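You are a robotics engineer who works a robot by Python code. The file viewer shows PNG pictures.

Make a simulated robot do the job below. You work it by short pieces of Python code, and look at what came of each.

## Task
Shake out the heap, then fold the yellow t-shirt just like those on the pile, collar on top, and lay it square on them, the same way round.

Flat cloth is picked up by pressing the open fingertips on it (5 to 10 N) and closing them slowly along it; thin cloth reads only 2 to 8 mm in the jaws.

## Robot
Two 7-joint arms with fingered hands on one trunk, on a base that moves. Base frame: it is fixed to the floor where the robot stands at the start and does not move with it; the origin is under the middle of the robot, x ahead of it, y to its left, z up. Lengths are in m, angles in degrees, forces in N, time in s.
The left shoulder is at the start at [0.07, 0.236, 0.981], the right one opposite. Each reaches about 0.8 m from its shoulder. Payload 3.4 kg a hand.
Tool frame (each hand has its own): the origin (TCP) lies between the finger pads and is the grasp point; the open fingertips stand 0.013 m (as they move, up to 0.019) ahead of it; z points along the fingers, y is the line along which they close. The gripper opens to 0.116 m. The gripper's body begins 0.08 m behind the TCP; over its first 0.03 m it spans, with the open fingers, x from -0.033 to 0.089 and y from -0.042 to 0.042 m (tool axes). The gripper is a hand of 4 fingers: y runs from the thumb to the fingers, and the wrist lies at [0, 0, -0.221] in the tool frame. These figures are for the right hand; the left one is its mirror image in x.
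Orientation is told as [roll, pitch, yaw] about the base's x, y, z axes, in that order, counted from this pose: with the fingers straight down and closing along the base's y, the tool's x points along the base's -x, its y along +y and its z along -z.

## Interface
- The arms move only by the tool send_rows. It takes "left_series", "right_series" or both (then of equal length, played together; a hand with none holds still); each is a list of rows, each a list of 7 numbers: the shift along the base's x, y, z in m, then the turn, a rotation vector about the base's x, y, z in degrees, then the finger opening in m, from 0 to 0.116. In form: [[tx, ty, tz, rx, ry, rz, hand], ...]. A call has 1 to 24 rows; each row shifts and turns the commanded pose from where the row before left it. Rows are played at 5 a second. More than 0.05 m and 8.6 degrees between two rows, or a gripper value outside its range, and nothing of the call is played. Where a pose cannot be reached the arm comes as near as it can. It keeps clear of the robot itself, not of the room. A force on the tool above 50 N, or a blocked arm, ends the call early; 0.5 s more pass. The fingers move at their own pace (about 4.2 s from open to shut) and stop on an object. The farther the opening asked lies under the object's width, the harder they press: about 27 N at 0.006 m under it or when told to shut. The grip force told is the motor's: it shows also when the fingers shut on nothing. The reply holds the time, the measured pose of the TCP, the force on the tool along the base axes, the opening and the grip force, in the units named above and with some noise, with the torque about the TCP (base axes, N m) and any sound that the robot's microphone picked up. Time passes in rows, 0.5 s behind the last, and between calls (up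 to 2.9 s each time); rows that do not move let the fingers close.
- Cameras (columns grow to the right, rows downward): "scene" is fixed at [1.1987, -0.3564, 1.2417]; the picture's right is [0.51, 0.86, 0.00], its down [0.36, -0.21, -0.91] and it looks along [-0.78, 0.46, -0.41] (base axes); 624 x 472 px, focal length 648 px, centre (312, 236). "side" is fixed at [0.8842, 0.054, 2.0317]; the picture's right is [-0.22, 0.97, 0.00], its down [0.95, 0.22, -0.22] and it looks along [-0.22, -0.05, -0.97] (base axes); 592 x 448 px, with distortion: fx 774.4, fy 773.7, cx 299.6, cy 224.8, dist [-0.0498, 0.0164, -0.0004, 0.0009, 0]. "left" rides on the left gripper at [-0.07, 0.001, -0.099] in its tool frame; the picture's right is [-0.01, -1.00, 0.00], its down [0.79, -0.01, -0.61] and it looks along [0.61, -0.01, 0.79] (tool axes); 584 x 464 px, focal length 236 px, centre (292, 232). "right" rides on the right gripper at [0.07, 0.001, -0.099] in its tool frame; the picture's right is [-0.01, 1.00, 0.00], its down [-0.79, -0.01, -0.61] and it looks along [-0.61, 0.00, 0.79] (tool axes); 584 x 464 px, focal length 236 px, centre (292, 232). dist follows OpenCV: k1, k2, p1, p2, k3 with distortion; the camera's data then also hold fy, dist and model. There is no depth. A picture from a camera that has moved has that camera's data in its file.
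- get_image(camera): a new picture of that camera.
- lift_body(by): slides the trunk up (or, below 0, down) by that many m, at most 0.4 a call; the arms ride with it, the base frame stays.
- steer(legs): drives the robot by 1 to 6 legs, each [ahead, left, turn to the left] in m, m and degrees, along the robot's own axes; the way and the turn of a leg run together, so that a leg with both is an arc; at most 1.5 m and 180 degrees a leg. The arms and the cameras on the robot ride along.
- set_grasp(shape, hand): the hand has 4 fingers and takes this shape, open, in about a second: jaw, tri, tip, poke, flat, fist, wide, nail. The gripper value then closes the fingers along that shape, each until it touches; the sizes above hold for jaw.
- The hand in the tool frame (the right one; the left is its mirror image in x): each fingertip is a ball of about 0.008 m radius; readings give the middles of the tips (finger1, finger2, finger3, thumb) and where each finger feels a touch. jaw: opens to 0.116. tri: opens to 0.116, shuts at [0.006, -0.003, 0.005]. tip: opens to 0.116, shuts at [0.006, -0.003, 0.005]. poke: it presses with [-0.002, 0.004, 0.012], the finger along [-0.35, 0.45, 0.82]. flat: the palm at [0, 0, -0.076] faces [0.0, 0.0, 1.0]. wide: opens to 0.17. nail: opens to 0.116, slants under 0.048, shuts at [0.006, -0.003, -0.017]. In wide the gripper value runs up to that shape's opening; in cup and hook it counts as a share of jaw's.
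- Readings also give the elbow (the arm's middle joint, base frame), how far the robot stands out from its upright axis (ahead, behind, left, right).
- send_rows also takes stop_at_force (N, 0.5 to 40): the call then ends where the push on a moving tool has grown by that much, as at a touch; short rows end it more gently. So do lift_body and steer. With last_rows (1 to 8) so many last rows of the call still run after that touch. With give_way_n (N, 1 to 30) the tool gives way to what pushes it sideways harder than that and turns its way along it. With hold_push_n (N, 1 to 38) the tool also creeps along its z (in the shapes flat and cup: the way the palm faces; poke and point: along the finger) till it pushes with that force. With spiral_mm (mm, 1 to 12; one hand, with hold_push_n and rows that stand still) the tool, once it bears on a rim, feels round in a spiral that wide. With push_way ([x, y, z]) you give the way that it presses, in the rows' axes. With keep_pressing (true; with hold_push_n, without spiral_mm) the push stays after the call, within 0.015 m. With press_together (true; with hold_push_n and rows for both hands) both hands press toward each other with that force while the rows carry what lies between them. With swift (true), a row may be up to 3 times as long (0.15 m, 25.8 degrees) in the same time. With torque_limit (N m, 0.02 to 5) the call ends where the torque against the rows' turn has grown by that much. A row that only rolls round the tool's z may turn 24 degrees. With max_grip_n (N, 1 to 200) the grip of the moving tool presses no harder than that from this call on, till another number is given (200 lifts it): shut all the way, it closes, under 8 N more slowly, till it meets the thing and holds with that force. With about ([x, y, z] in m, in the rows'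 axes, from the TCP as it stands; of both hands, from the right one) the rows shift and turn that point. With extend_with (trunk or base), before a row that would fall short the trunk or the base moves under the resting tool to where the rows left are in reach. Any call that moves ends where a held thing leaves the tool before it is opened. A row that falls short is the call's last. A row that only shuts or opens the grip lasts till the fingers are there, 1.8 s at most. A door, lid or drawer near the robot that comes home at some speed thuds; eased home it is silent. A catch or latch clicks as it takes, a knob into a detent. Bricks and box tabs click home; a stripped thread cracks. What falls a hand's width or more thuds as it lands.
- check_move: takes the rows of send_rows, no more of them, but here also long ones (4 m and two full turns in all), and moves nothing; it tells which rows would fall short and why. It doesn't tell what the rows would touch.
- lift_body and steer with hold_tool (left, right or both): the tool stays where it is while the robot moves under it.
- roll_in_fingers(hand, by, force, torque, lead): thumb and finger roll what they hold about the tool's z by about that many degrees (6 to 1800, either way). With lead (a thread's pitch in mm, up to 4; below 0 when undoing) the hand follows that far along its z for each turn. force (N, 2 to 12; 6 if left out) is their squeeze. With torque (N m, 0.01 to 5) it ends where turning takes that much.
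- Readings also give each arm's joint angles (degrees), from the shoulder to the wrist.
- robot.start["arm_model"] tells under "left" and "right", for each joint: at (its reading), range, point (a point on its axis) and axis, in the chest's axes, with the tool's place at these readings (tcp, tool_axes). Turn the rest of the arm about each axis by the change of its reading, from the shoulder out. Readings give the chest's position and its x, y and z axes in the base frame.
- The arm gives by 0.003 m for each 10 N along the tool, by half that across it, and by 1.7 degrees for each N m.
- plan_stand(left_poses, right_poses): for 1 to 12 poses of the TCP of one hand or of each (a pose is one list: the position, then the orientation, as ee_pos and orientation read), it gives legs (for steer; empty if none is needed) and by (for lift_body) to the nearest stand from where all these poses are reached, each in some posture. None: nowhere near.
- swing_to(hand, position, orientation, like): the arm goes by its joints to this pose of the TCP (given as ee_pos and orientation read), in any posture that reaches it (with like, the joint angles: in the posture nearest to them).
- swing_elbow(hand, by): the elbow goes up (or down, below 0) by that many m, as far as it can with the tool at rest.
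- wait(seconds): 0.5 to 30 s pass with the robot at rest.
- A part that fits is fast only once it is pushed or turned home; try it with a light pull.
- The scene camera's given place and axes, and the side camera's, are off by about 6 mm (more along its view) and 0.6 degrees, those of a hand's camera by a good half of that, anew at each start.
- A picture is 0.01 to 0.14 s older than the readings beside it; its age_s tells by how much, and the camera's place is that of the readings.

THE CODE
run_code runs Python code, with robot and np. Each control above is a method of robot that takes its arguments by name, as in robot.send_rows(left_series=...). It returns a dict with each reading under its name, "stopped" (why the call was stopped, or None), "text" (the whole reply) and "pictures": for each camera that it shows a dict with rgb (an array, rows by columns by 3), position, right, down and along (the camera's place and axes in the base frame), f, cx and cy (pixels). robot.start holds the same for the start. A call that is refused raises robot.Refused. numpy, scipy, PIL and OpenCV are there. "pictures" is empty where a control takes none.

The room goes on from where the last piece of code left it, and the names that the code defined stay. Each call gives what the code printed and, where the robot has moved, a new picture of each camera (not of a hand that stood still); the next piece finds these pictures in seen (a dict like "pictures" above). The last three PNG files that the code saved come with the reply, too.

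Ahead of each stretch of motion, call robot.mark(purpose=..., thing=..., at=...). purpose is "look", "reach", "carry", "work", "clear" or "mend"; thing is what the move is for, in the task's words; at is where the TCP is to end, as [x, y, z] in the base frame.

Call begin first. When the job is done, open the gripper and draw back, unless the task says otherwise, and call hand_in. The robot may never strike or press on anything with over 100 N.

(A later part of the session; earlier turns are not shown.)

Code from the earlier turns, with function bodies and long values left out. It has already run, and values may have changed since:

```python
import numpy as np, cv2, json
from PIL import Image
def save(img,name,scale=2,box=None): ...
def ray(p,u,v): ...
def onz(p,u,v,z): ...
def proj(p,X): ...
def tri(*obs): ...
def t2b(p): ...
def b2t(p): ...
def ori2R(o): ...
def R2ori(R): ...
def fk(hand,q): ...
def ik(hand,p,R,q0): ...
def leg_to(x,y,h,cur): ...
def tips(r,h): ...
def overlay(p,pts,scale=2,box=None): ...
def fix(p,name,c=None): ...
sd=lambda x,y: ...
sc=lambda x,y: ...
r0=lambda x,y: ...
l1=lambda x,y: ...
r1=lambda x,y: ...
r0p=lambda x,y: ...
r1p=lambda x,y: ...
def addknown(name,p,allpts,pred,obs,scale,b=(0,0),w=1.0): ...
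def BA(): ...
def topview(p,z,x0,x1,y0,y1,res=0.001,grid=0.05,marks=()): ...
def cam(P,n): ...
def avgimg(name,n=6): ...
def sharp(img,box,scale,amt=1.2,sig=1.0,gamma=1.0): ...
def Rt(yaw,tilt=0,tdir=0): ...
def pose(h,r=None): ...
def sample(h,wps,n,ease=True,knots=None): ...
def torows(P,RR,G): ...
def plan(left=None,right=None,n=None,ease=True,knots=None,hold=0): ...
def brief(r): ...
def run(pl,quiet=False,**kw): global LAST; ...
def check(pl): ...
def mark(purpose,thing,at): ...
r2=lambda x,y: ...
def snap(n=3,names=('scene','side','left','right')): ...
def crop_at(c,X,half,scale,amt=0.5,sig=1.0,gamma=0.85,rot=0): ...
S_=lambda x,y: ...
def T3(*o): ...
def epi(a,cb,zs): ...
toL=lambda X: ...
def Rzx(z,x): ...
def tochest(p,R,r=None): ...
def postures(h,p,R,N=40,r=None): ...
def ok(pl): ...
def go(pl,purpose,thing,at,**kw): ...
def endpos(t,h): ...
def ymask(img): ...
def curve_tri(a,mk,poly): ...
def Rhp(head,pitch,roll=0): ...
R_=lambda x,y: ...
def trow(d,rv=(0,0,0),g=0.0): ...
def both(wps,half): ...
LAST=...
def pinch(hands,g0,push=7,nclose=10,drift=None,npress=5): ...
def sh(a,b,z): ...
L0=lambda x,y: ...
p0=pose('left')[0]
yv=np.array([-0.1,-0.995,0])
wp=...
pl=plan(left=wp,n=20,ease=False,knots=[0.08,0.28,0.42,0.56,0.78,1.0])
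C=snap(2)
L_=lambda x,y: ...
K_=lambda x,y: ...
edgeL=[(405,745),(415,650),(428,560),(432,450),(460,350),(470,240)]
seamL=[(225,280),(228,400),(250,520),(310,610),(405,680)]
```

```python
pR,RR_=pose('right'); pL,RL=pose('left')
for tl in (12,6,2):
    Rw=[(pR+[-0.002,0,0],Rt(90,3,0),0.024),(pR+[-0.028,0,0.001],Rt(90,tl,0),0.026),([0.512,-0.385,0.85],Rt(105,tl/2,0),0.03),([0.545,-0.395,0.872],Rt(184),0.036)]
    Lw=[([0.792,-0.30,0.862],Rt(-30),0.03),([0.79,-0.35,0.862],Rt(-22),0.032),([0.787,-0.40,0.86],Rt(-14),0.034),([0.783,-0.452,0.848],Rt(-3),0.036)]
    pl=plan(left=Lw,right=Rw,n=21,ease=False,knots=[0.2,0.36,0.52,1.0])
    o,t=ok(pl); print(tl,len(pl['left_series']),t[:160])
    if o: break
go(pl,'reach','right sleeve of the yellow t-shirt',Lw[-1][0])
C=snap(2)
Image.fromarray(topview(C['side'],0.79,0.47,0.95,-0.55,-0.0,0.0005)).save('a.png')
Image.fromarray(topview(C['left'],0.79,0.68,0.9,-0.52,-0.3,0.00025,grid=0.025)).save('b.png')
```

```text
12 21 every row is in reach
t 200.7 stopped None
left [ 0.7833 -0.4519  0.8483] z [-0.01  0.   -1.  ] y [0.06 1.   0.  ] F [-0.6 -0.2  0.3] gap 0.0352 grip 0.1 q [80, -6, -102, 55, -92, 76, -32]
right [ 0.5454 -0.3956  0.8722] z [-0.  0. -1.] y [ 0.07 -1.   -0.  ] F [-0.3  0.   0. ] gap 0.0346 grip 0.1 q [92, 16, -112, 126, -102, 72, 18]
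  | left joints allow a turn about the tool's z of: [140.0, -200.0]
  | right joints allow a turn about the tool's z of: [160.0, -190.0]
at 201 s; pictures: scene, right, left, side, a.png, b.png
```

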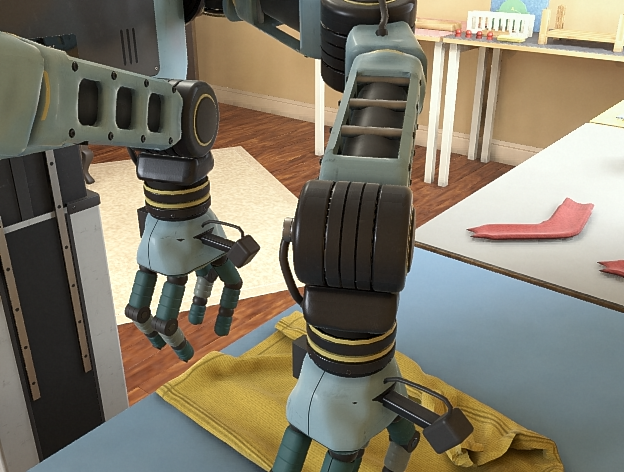

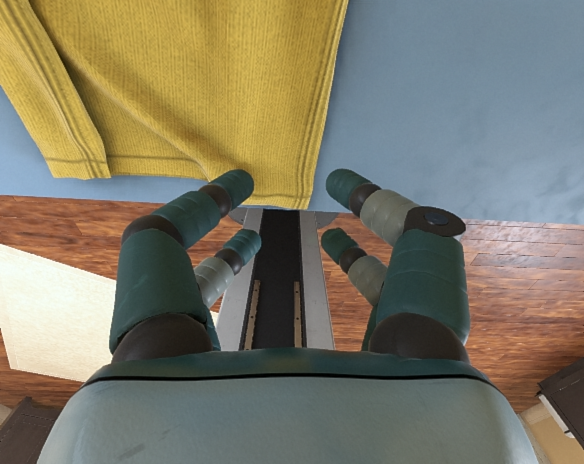

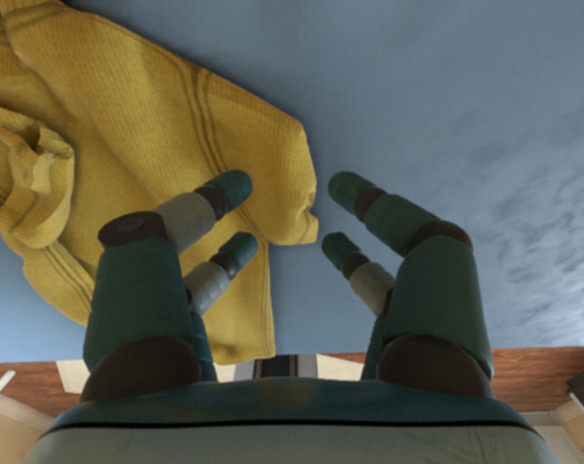

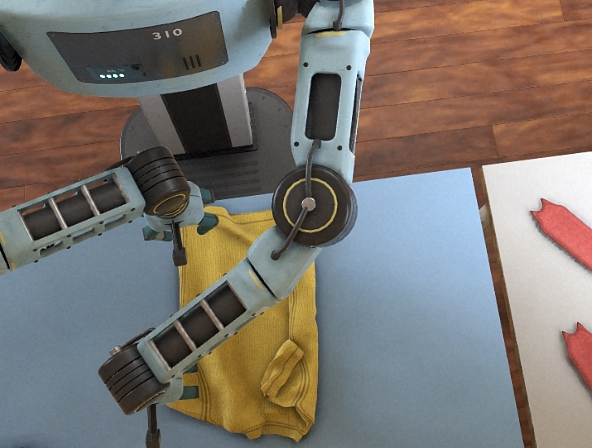

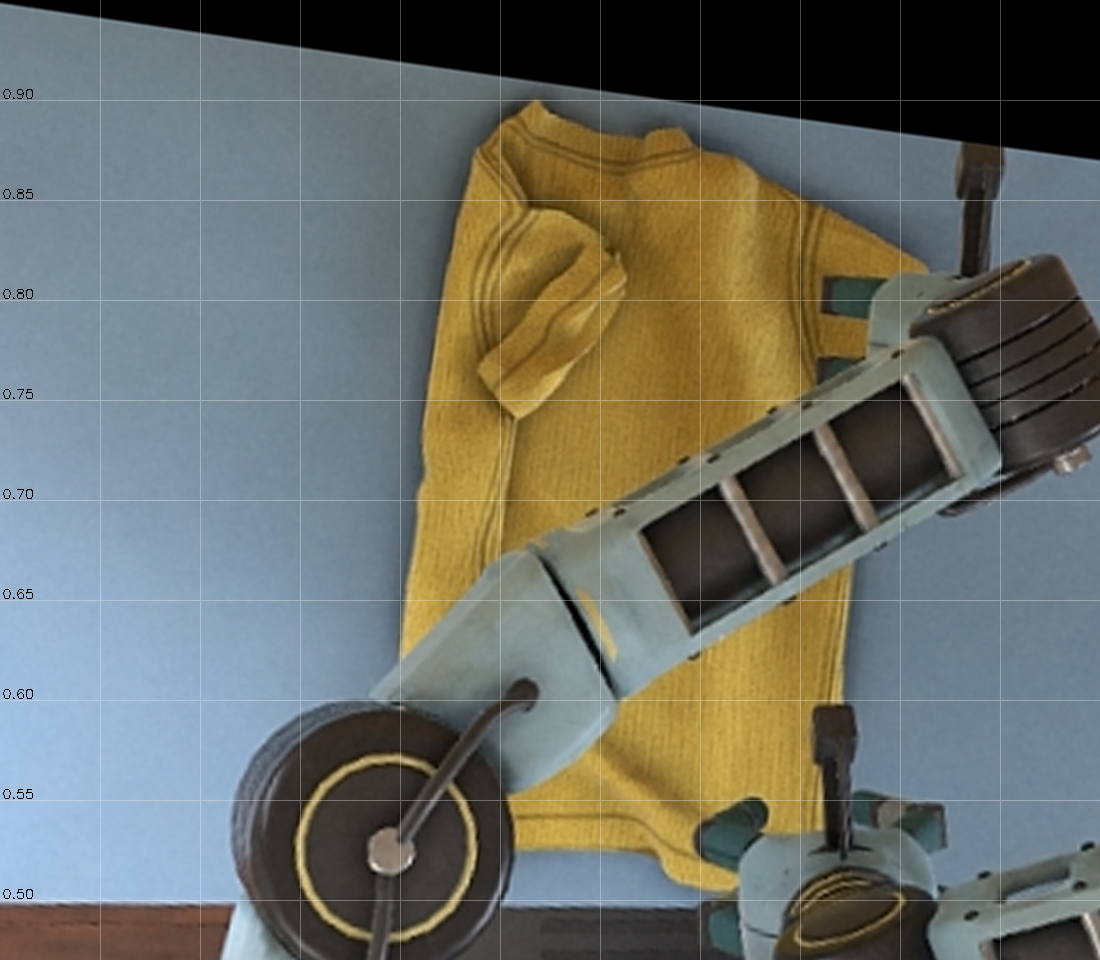

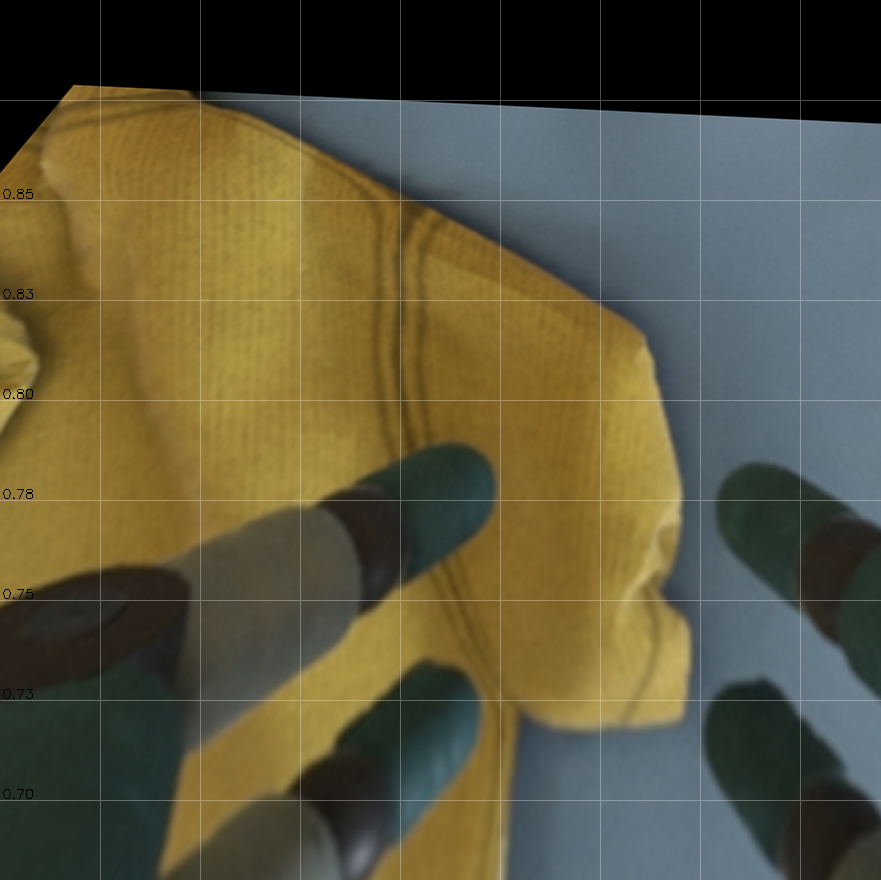

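```python
G=np.array([0.783,-0.450,0.797])
pl=plan(left=[(G,Rt(5,3,95),0.033)],n=5)
if go(pl,'reach','right sleeve of the yellow t-shirt',G,quiet=True,max_grip_n=16):
    pinch('left',0.033,drift={'left':(0.0005,-0.008,0)},npress=6)
    C=snap(2); Image.fromarray(sharp(C['left']['rgb'],(120,60,420,320),3.5,2.0,1.3)).save('a.png')
    Image.fromarray(topview(C['side'],0.79,0.47,0.95,-0.55,-0.0,0.0005)).save('b.png')
```

```text
pressed [([0.7829, -0.4499, 0.7946], [-0.9, -1.3, 7.1])] None
t 208.6 stopped None
left [ 0.7835 -0.456   0.7929] z [-0.    0.06 -1.  ] y [-0.09  0.99  0.06] F [-1.1  2.   5.9] gap 0.0098 grip 15.5 q [73, -15, -105, 38, -94, 73, -29]
right [ 0.5451 -0.3953  0.8722] z [-0.  0. -1.] y [ 0.07 -1.   -0.  ] F [-0.1 -0.3  0.3] gap 0.0346 grip 0.1 q [92, 16, -112, 126, -102, 72, 18]
  | left joints allow a turn about the tool's z of: [140.0, -200.0]
left [[-0.0189, 0.0072, 0.0019], [0.0193, 0.0107, 0.0027], [0.019, -0.0077, 0.0036], [-0.0179, -0.0098, 0.0029]]
at 212 s; pictures: scene, left, side, a.png, b.png
```

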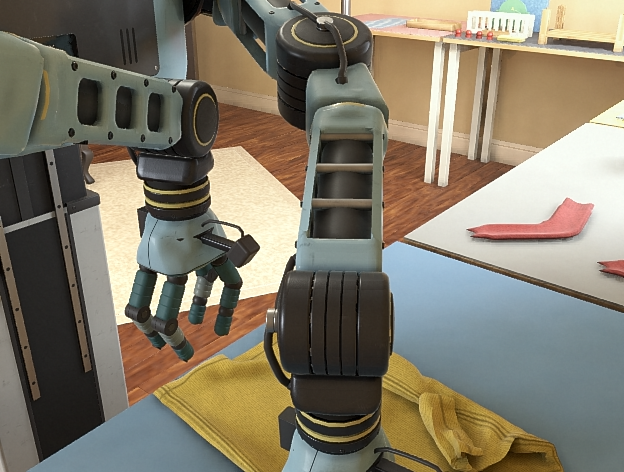

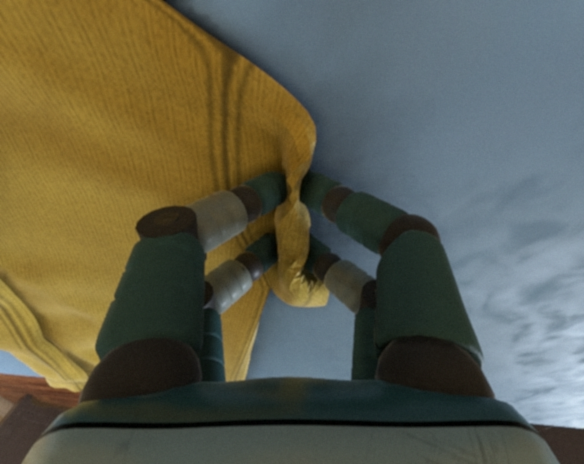

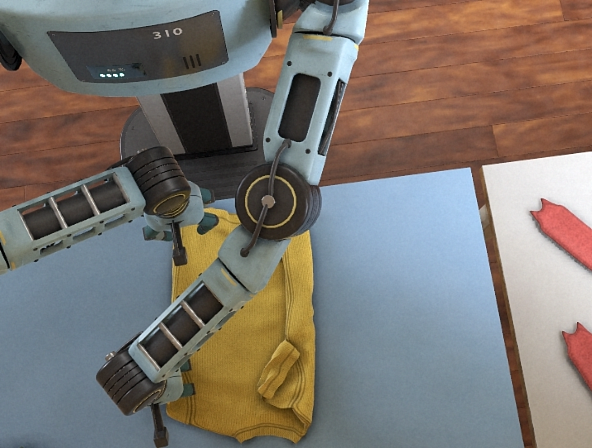

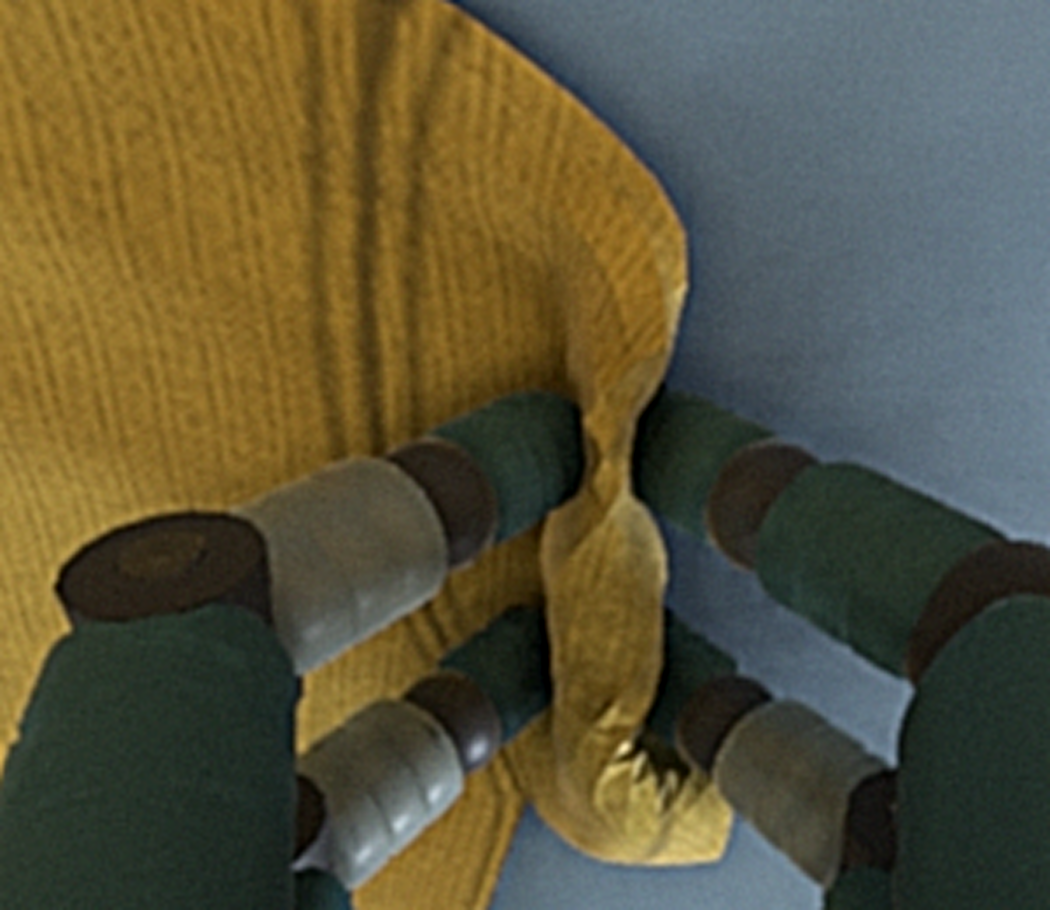

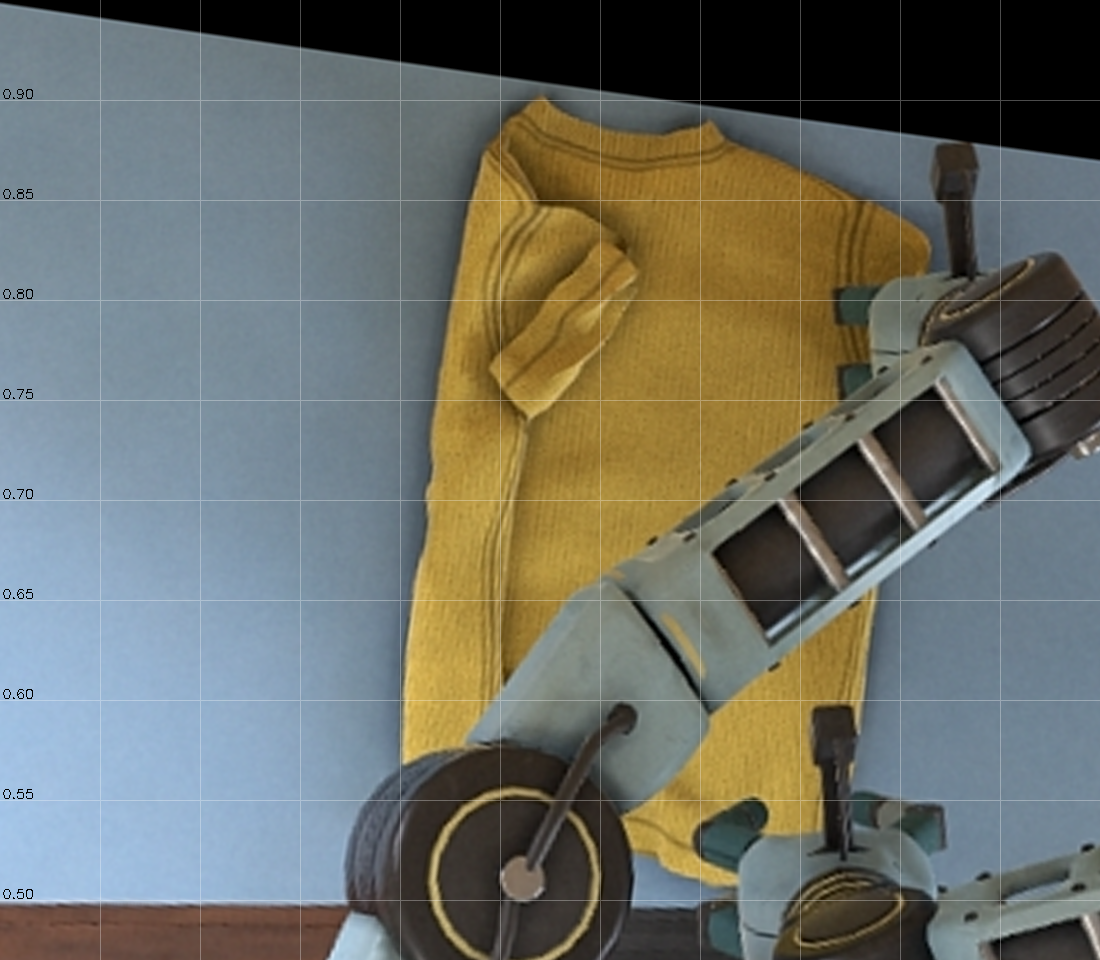

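```python
wp=[([0.784,-0.452,0.813],Rt(4,2,95),0.0),([0.786,-0.428,0.840],Rt(0),0.0),([0.79,-0.392,0.850],Rt(-6),0.0),([0.793,-0.361,0.838],Rt(-12),0.0),([0.795,-0.344,0.815],Rt(-16),0.0)]
go(plan(left=wp,n=14,hold=1),'work','fold the right side of the yellow t-shirt in',wp[-1][0])
C=snap(2)
Image.fromarray(topview(C['side'],0.79,0.47,0.95,-0.55,-0.0,0.0005)).save('a.png')
Image.fromarray(topview(C['left'],0.79,0.68,0.9,-0.45,-0.2,0.00028,grid=0.025)).save('b.png')
Image.fromarray(sharp(C['right']['rgb'],(0,0,420,260),2.5,0.3)).save('c.png')
```

```text
t 214.9 stopped None
left [ 0.7937 -0.3444  0.8129] z [-0. -0. -1.] y [ 0.27  0.96 -0.01] F [-0.6 -0.4  0.1] gap 0.0096 grip 15.6 q [79, 13, -104, 70, -94, 70, -47]
right [ 0.5454 -0.3951  0.8722] z [-0.  0. -1.] y [ 0.07 -1.   -0.  ] F [-0.2 -0.3  0.5] gap 0.0346 grip 0.0 q [92, 16, -112, 126, -102, 72, 18]
  | left joints allow a turn about the tool's z of: [120.0, -220.0]
at 218 s; pictures: scene, left, side, a.png, b.png, c.png
```

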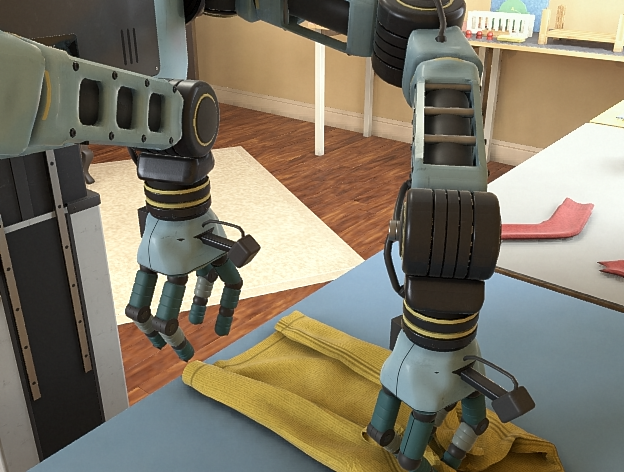

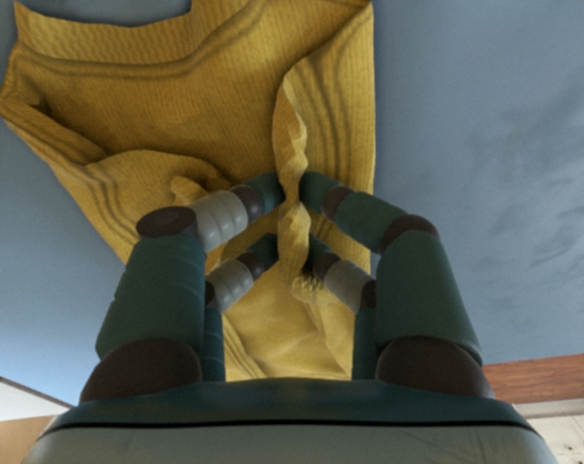

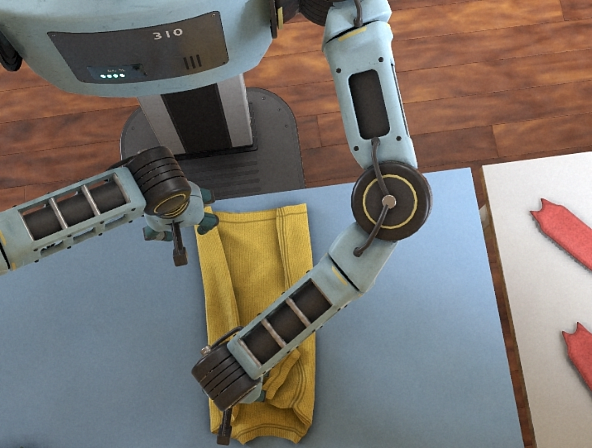

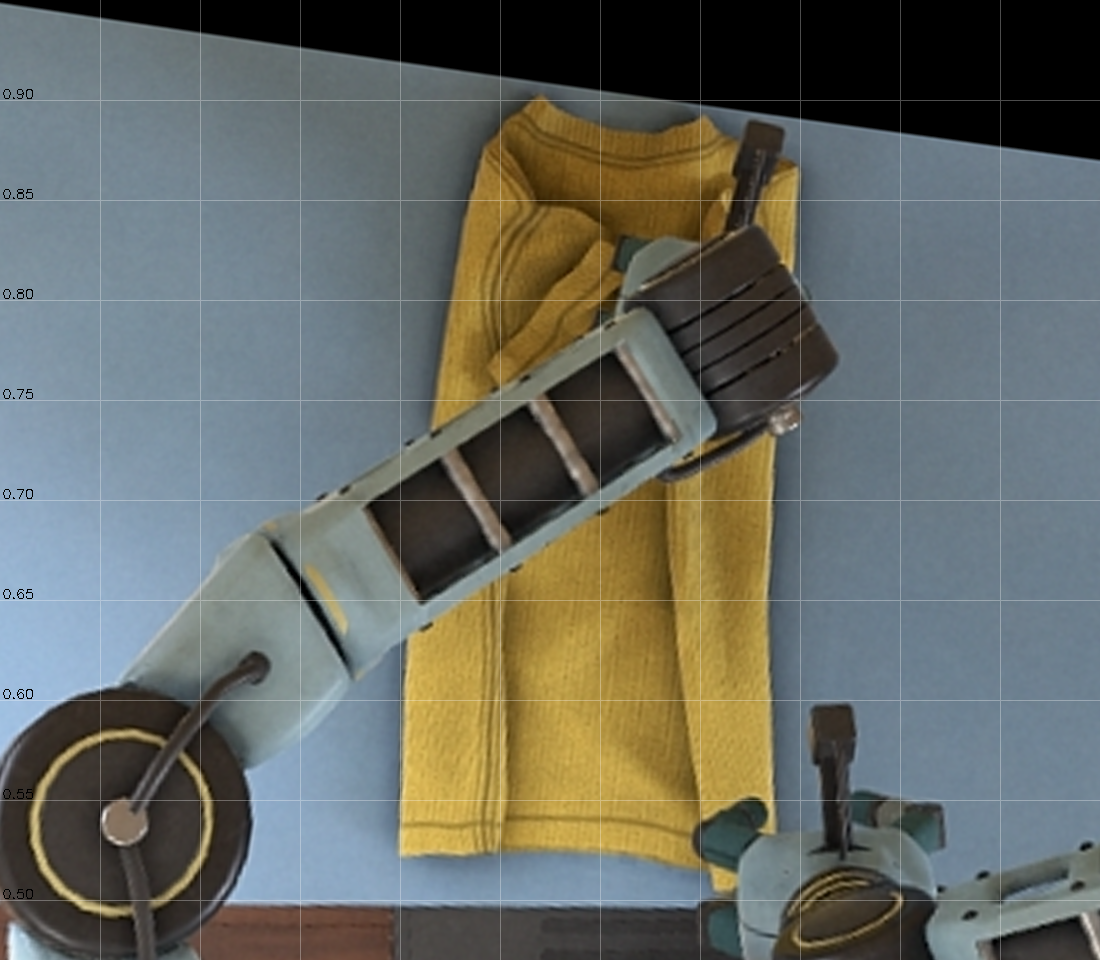

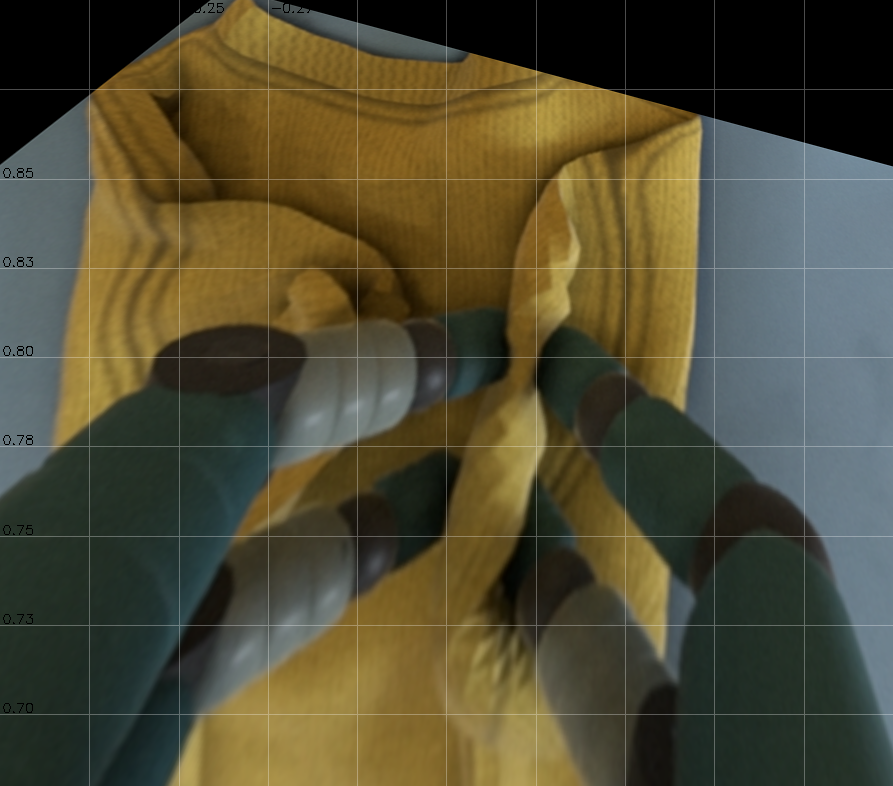

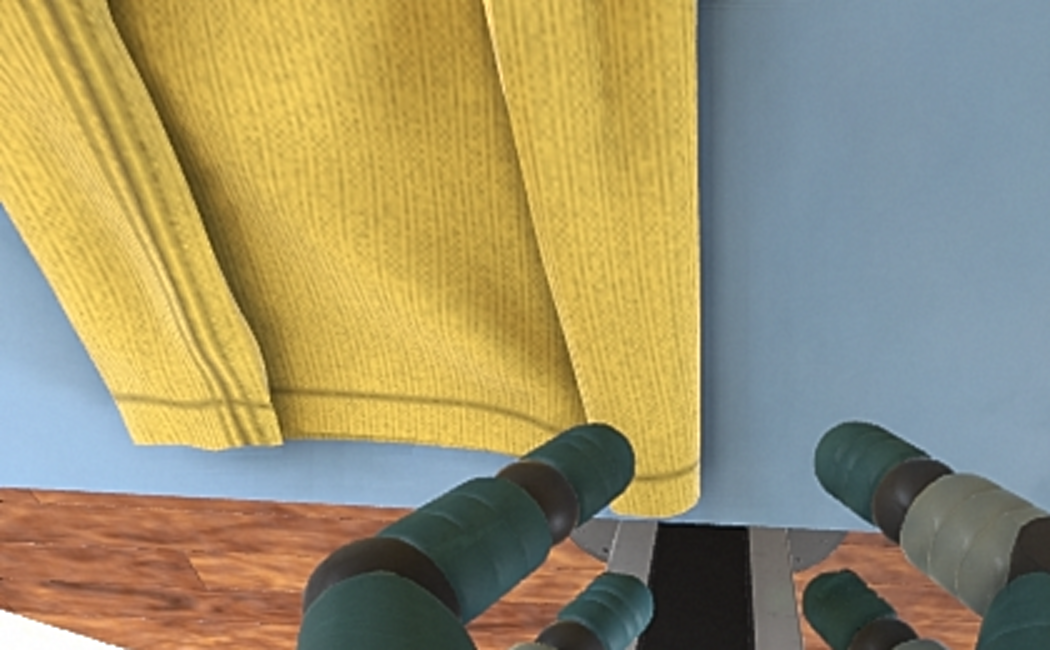

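```python
Image.fromarray(sharp(C['scene']['rgb'],(170,340,320,460),7,0.3,gamma=0.85)).save('a.png')
Image.fromarray(topview(C['right'],0.792,0.48,0.66,-0.43,-0.18,0.00025,grid=0.025)).save('b.png')
def tv(x,y,z=0.79): 
    q=proj(C['side'],t2b([0.95-y*0.0005,-x*0.0005,z])); return (C['side'],q[0],q[1])
R_=lambda x,y:(C['right'],x/2.5,y/2.5)
print(T3(R_(612,514),tv(714,890)))
edgeR=[(612,514),(588,425),(550,280),(515,140),(485,0)]
for q in [(697,790),(686,720),(677,650)]: print(curve_tri(tv(*q),R_,edgeR))
print(T3(R_(283,445),tv(503,853)),T3(R_(133,443),tv(400,856)))
```

```text
(array([ 0.5071, -0.3567,  0.7985]), array([0.0004, 0.0004]))
(array([ 0.5565, -0.3481,  0.7971]), 0.0001)
(array([ 0.5918, -0.3425,  0.7978]), 0.0002)
(array([ 0.6265, -0.338 ,  0.7982]), 0.0001)
(array([ 0.5259, -0.2515,  0.7981]), array([0.0004, 0.0004])) (array([ 0.5231, -0.2004,  0.7955]), array([0.0003, 0.0003]))
at 218 s; pictures: a.png, b.png
```

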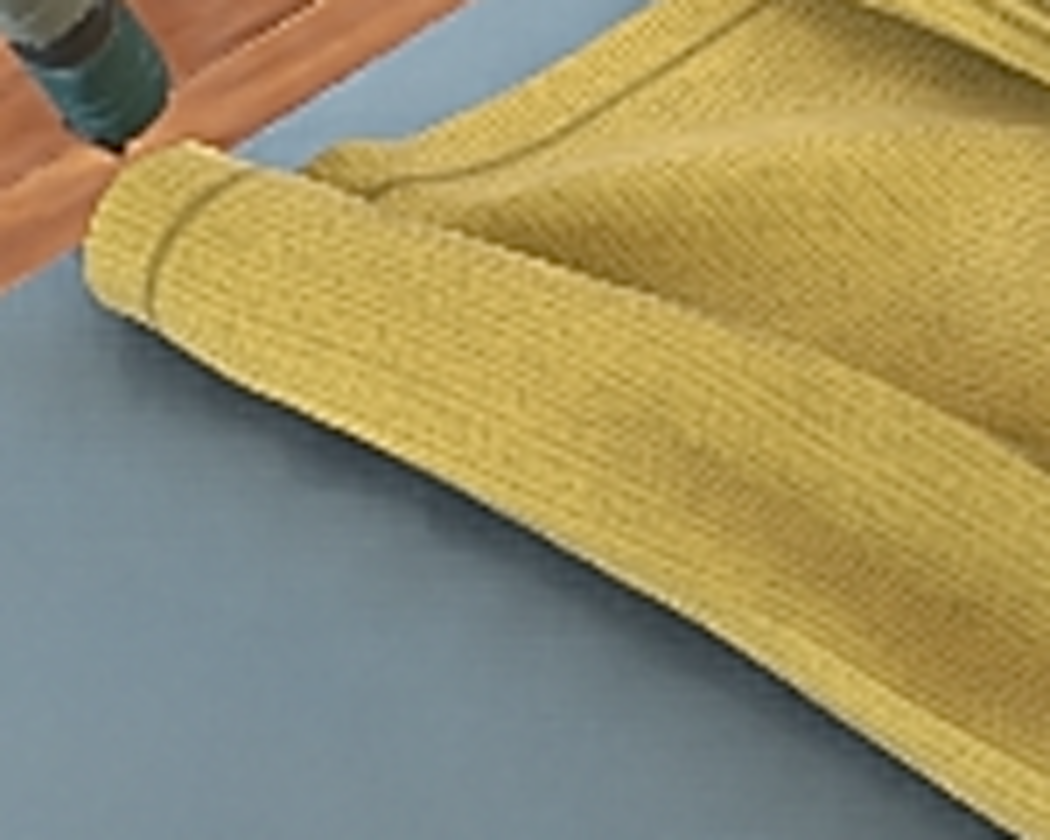

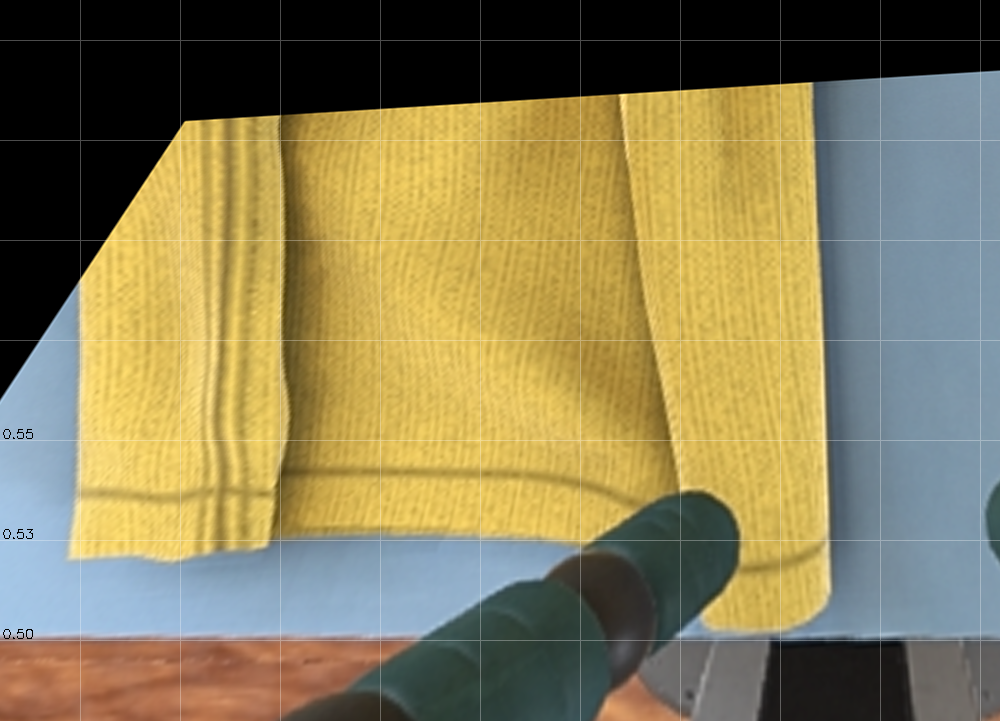

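```python
yv=np.array([0.1,-0.995,0]); Gc=np.array([0.540,-0.383,0.7985]); G0=Gc-0.016*yv
pl=plan(right=[(G0+[0,0,0.03],Rt(186),0.046),(G0,Rt(186),0.046)],n=6)
n=9
pl['right_series']+=[trow(0.016*yv/n,g=g) for g in np.linspace(0.046,0,n+1)[1:]]+[trow((0,0,0))]
if go(pl,'reach','right hem corner of the yellow t-shirt',Gc,max_grip_n=16):
    p=robot.get_image(camera='right')['pictures']['right']; Image.fromarray(sharp(p['rgb'],(170,90,420,300),4,0.3)).save('c.png')
    if LAST['right_finger_gap']>0.003 and not LAST['stopped']:
        wp=[([0.540,-0.378,0.810],Rt(184),0.0),([0.540,-0.365,0.814],Rt(180),0.0),([0.541,-0.351,0.806],Rt(176),0.0)]
        go(plan(right=wp,n=6,hold=1),'work','fold the right hem corner of the yellow t-shirt in',wp[-1][0])
C=snap(2)
Image.fromarray(topview(C['side'],0.79,0.47,0.95,-0.55,-0.0,0.0005)).save('a.png')
Image.fromarray(topview(C['right'],0.792,0.48,0.66,-0.43,-0.18,0.00025,grid=0.025)).save('b.png')
```

```text
t 222.9 stopped None
left [ 0.7937 -0.3442  0.813 ] z [-0. -0. -1.] y [ 0.27  0.96 -0.01] F [-0.5 -0.   0.7] gap 0.0095 grip 16.3 q [79, 13, -104, 70, -94, 70, -47]
right [ 0.5402 -0.3831  0.7981] z [ 0.  0. -1.] y [ 0.1  -0.99 -0.  ] F [-0.6  0.9  0.5] gap 0.0124 grip 15.8 q [83, 10, -120, 117, -112, 66, 18]
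  | right joints allow a turn about the tool's z of: [200.0, -190.0]
t 225.8 stopped None
left [ 0.7937 -0.3441  0.813 ] z [-0. -0. -1.] y [ 0.27  0.96 -0.01] F [-0.6 -0.2  0.6] gap 0.0094 grip 15.8 q [79, 13, -104, 70, -94, 70, -47]
right [ 0.5411 -0.351   0.8057] z [ 0. -0. -1.] y [-0.07 -1.    0.  ] F [-0.1 -0.5  0. ] gap 0.0124 grip 16.4 q [81, 5, -116, 112, -110, 69, 27]
  | right joints allow a turn about the tool's z of: [190.0, -200.0]
at 229 s; pictures: scene, right, side, c.png, a.png, b.png
```

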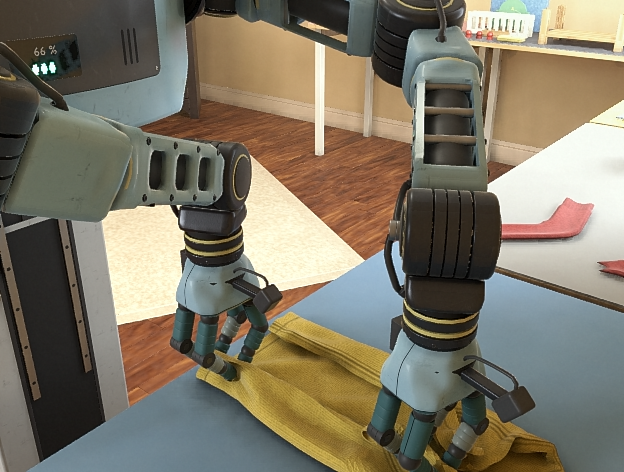

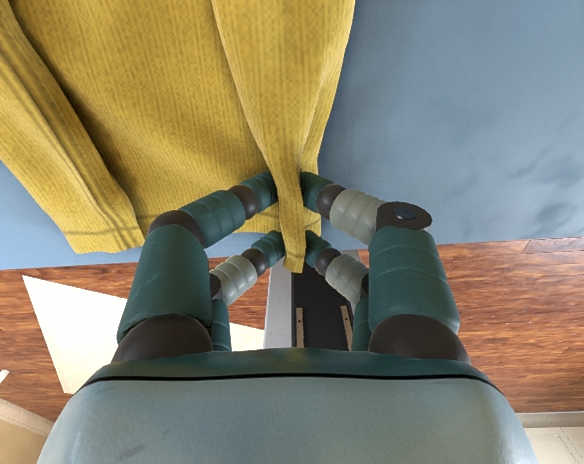

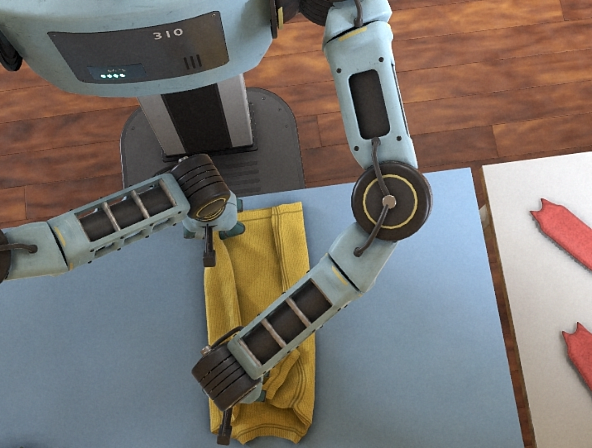

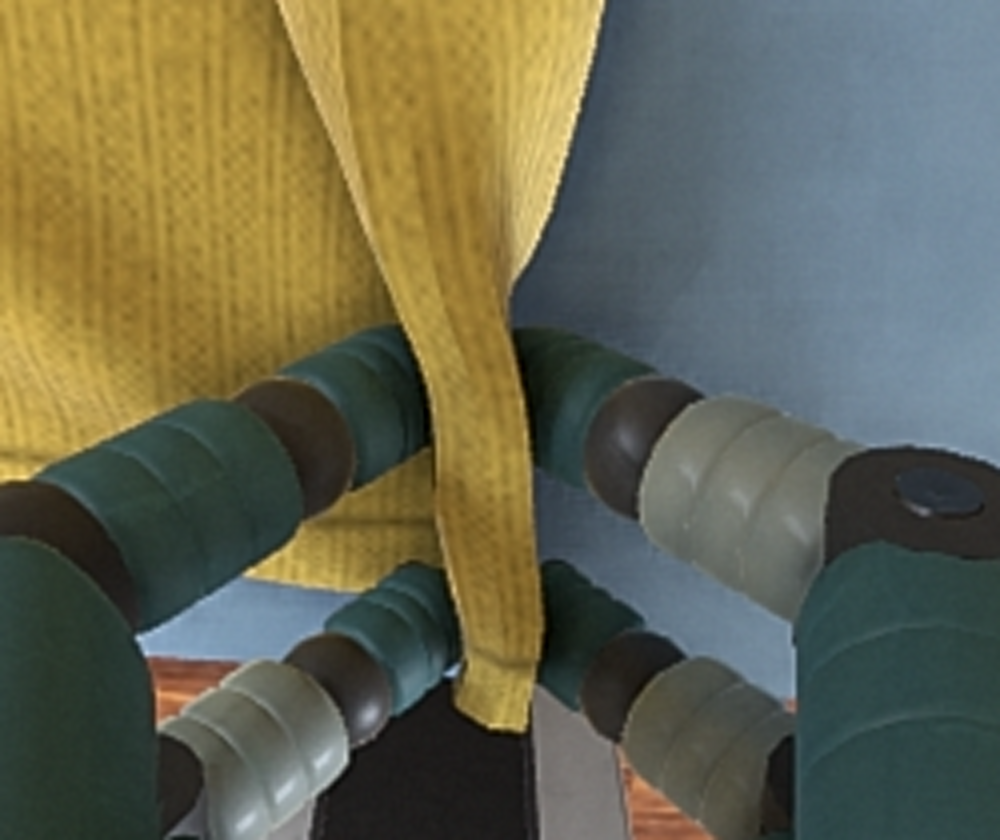

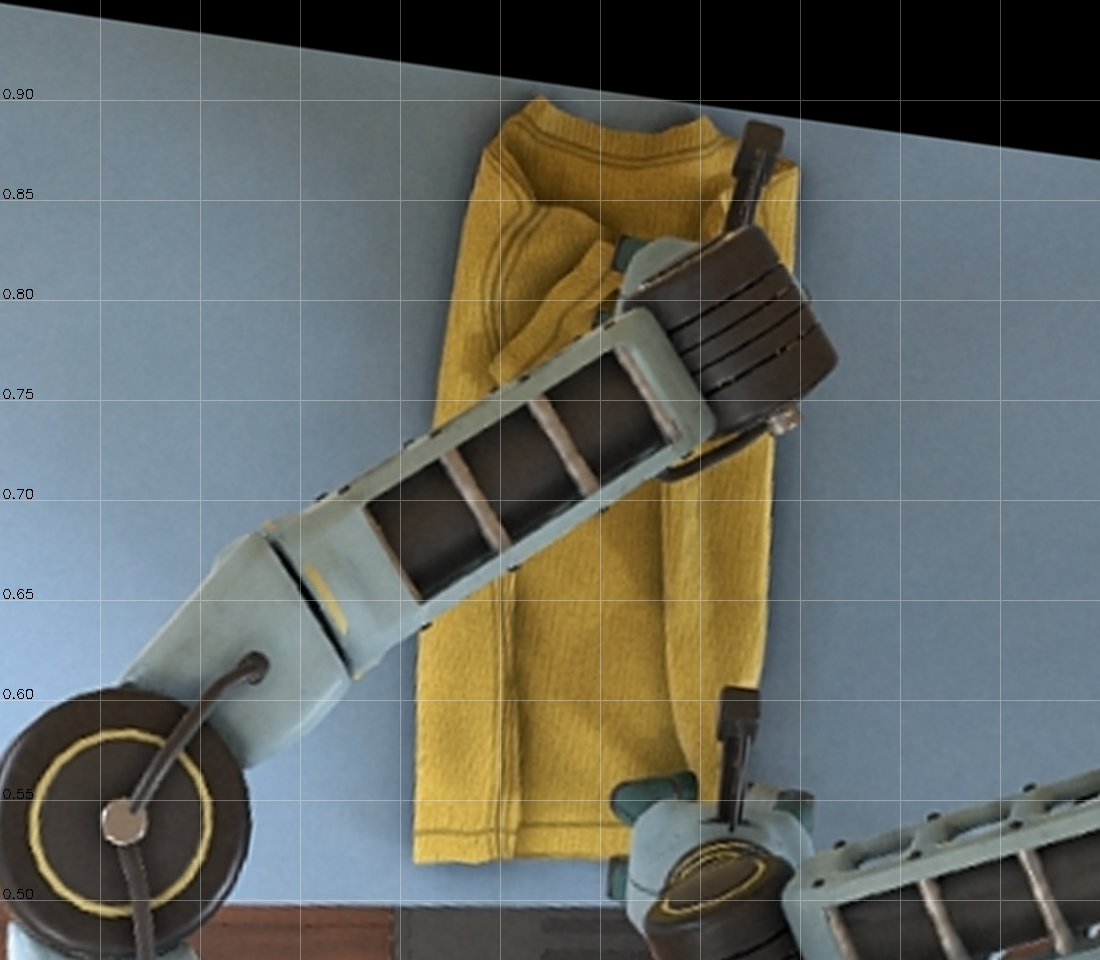

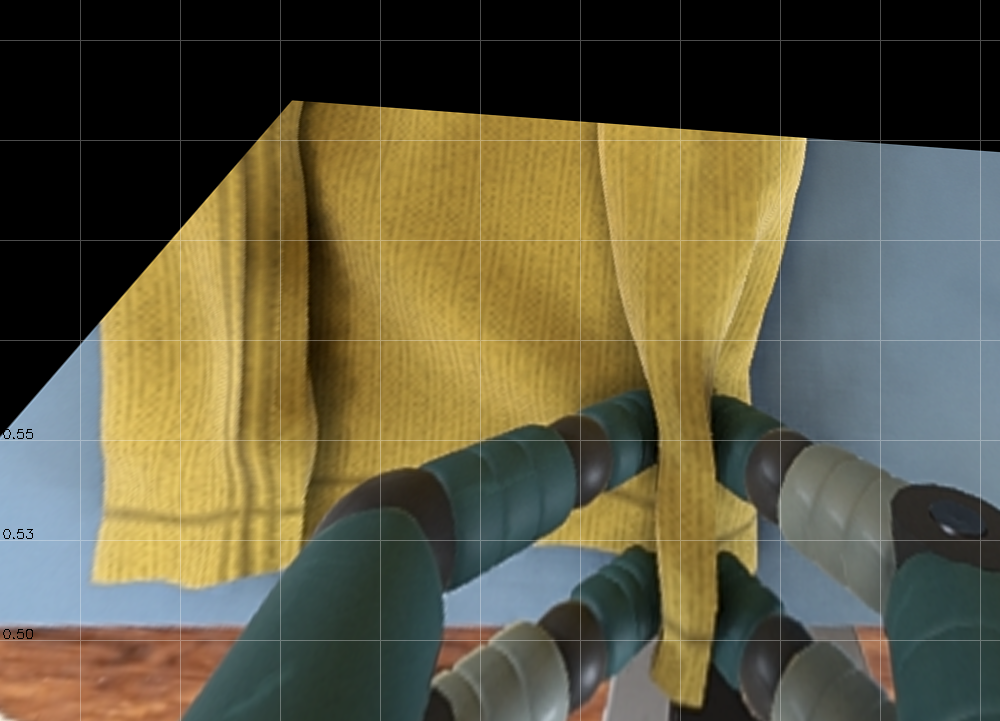

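```python
pL=pose('left')[0]; pR=pose('right')[0]; yl=np.array([0.27,0.96,0]); yr=np.array([0.07,1.0,0])
pR1=pR+[0,-0.005,-0.002]; pL1=pL+[0,0,-0.003]
Lw=[(pL1,Rt(-16),0.002),(pL1+0.003*yl,Rt(-16),0.024),(pL1+0.026*yl+[0,0,0.002],Rt(-16),0.026),(pL1+0.036*yl+[0,0,0.05],Rt(-8),0.028),([0.80,-0.25,0.895],Rt(45),0.034)]
Rw=[(pR1,Rt(176),0.002),(pR1+0.003*yr,Rt(176),0.024),(pR1+0.026*yr+[0,0,0.0],Rt(176),0.026),(pR1+0.032*yr+[0.01,0,0.05],Rt(168),0.028),([0.66,-0.43,0.895],Rt(120),0.034)]
pl=plan(left=Lw,right=Rw,n=21,ease=False,knots=[0.1,0.3,0.44,0.58,1.0])
go(pl,'clear','folded sides of the yellow t-shirt',Lw[-1][0])
C=snap(2)
Image.fromarray(topview(C['side'],0.79,0.47,0.95,-0.55,-0.0,0.0005)).save('a.png')
```

```text
t 238.5 stopped None
left [ 0.8003 -0.2514  0.8952] z [ 0.  0. -1.] y [-0.7   0.71  0.  ] F [-0.1 -0.4  0.1] gap 0.033 grip 0.1 q [87, 32, -100, 86, -92, 78, 9]
right [ 0.6595 -0.4301  0.8955] z [-0.  0. -1.] y [-0.87 -0.5   0.  ] F [-0.3  0.7  0.2] gap 0.0322 grip 0.1 q [89, 27, -104, 113, -97, 77, 56]
  | left joints allow a turn about the tool's z of: [180.0, -160.0]
  | right joints allow a turn about the tool's z of: [120.0, -220.0]
at 238 s; pictures: scene, right, left, side, a.png
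```

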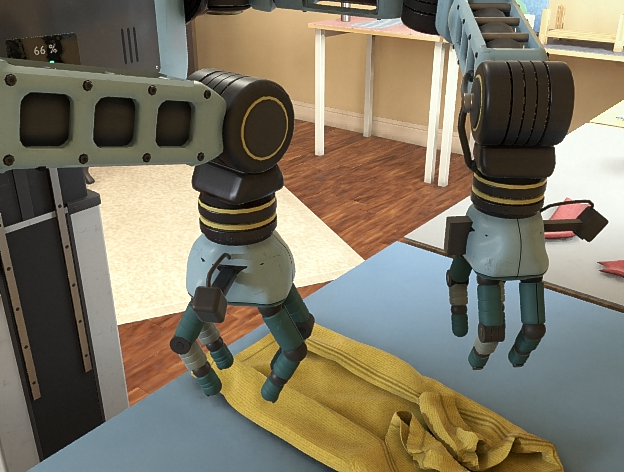

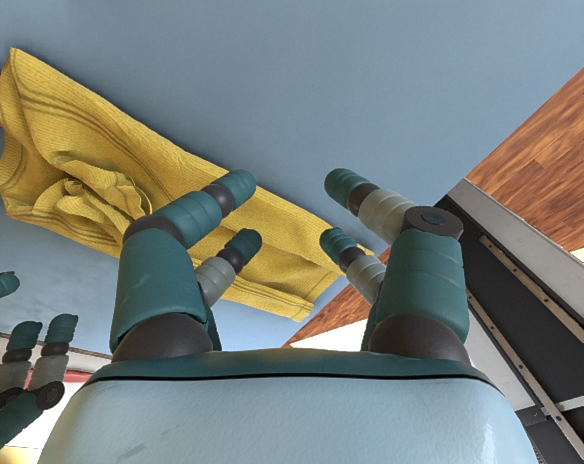

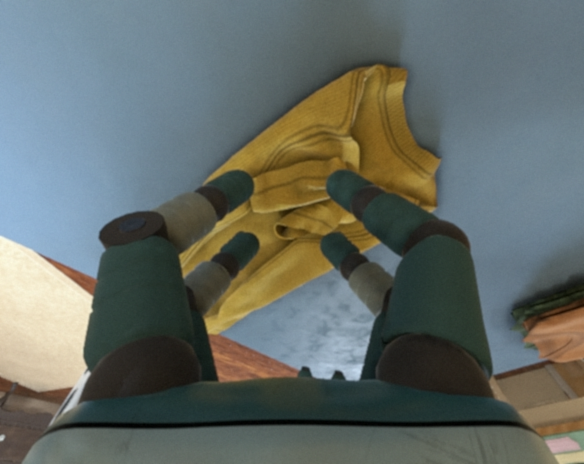

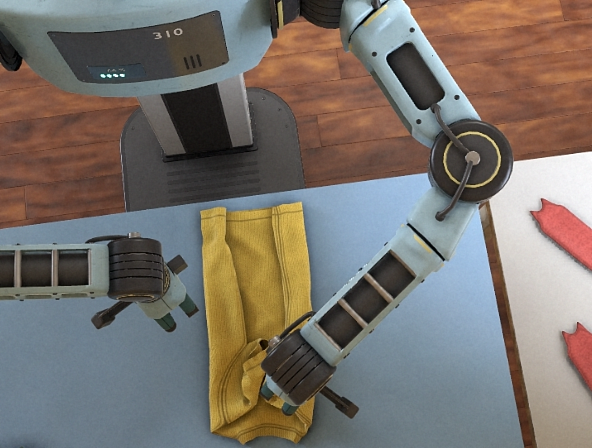

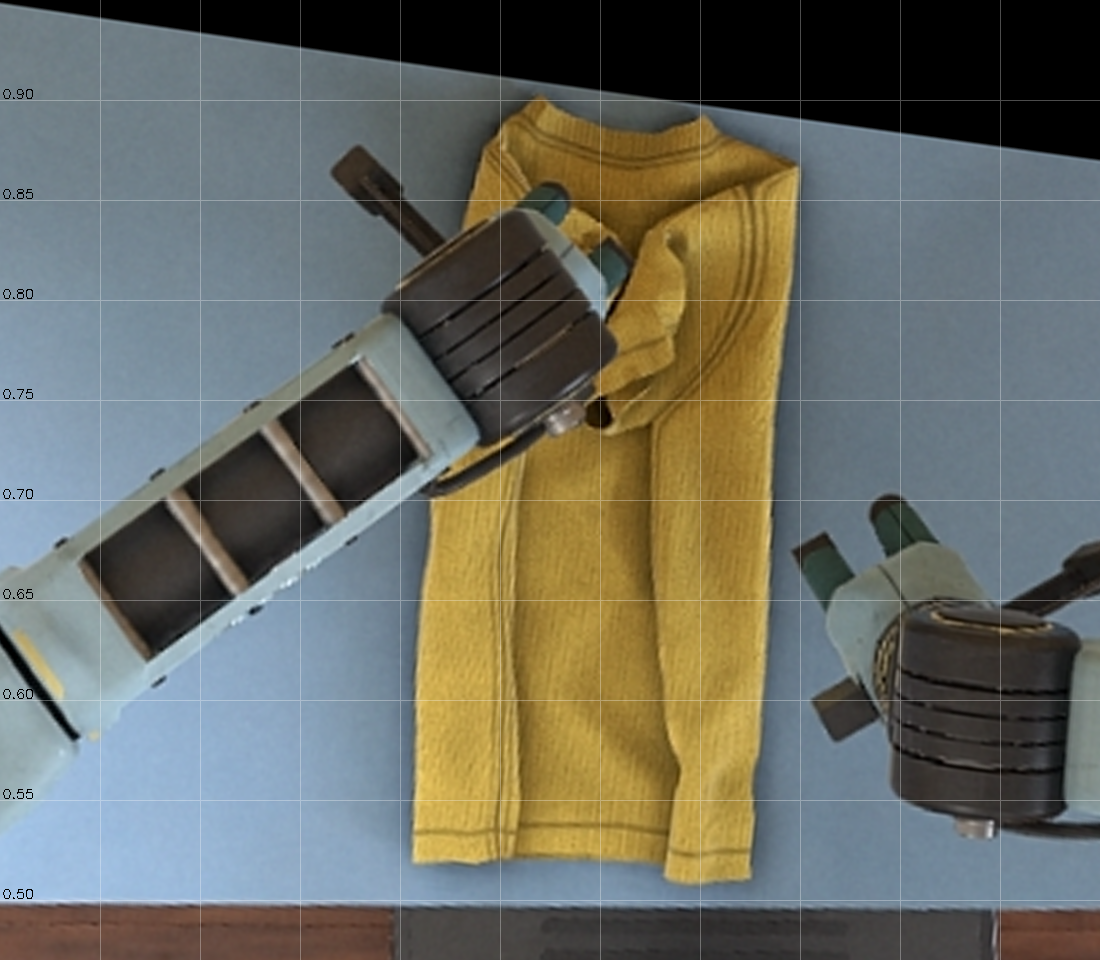

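```python
C=snap(4)
Image.fromarray(sharp(C['scene']['rgb'],(365,365,575,472),6,0.3,gamma=0.85)).save('a.png')
Image.fromarray(sharp(C['right']['rgb'],(0,40,190,260),5,0.3)).save('b.png')
Image.fromarray(sharp(C['left']['rgb'],(230,55,450,270),5,2.0,1.3)).save('c.png')
```

```text
at 238 s; pictures: a.png, b.png, c.png
```

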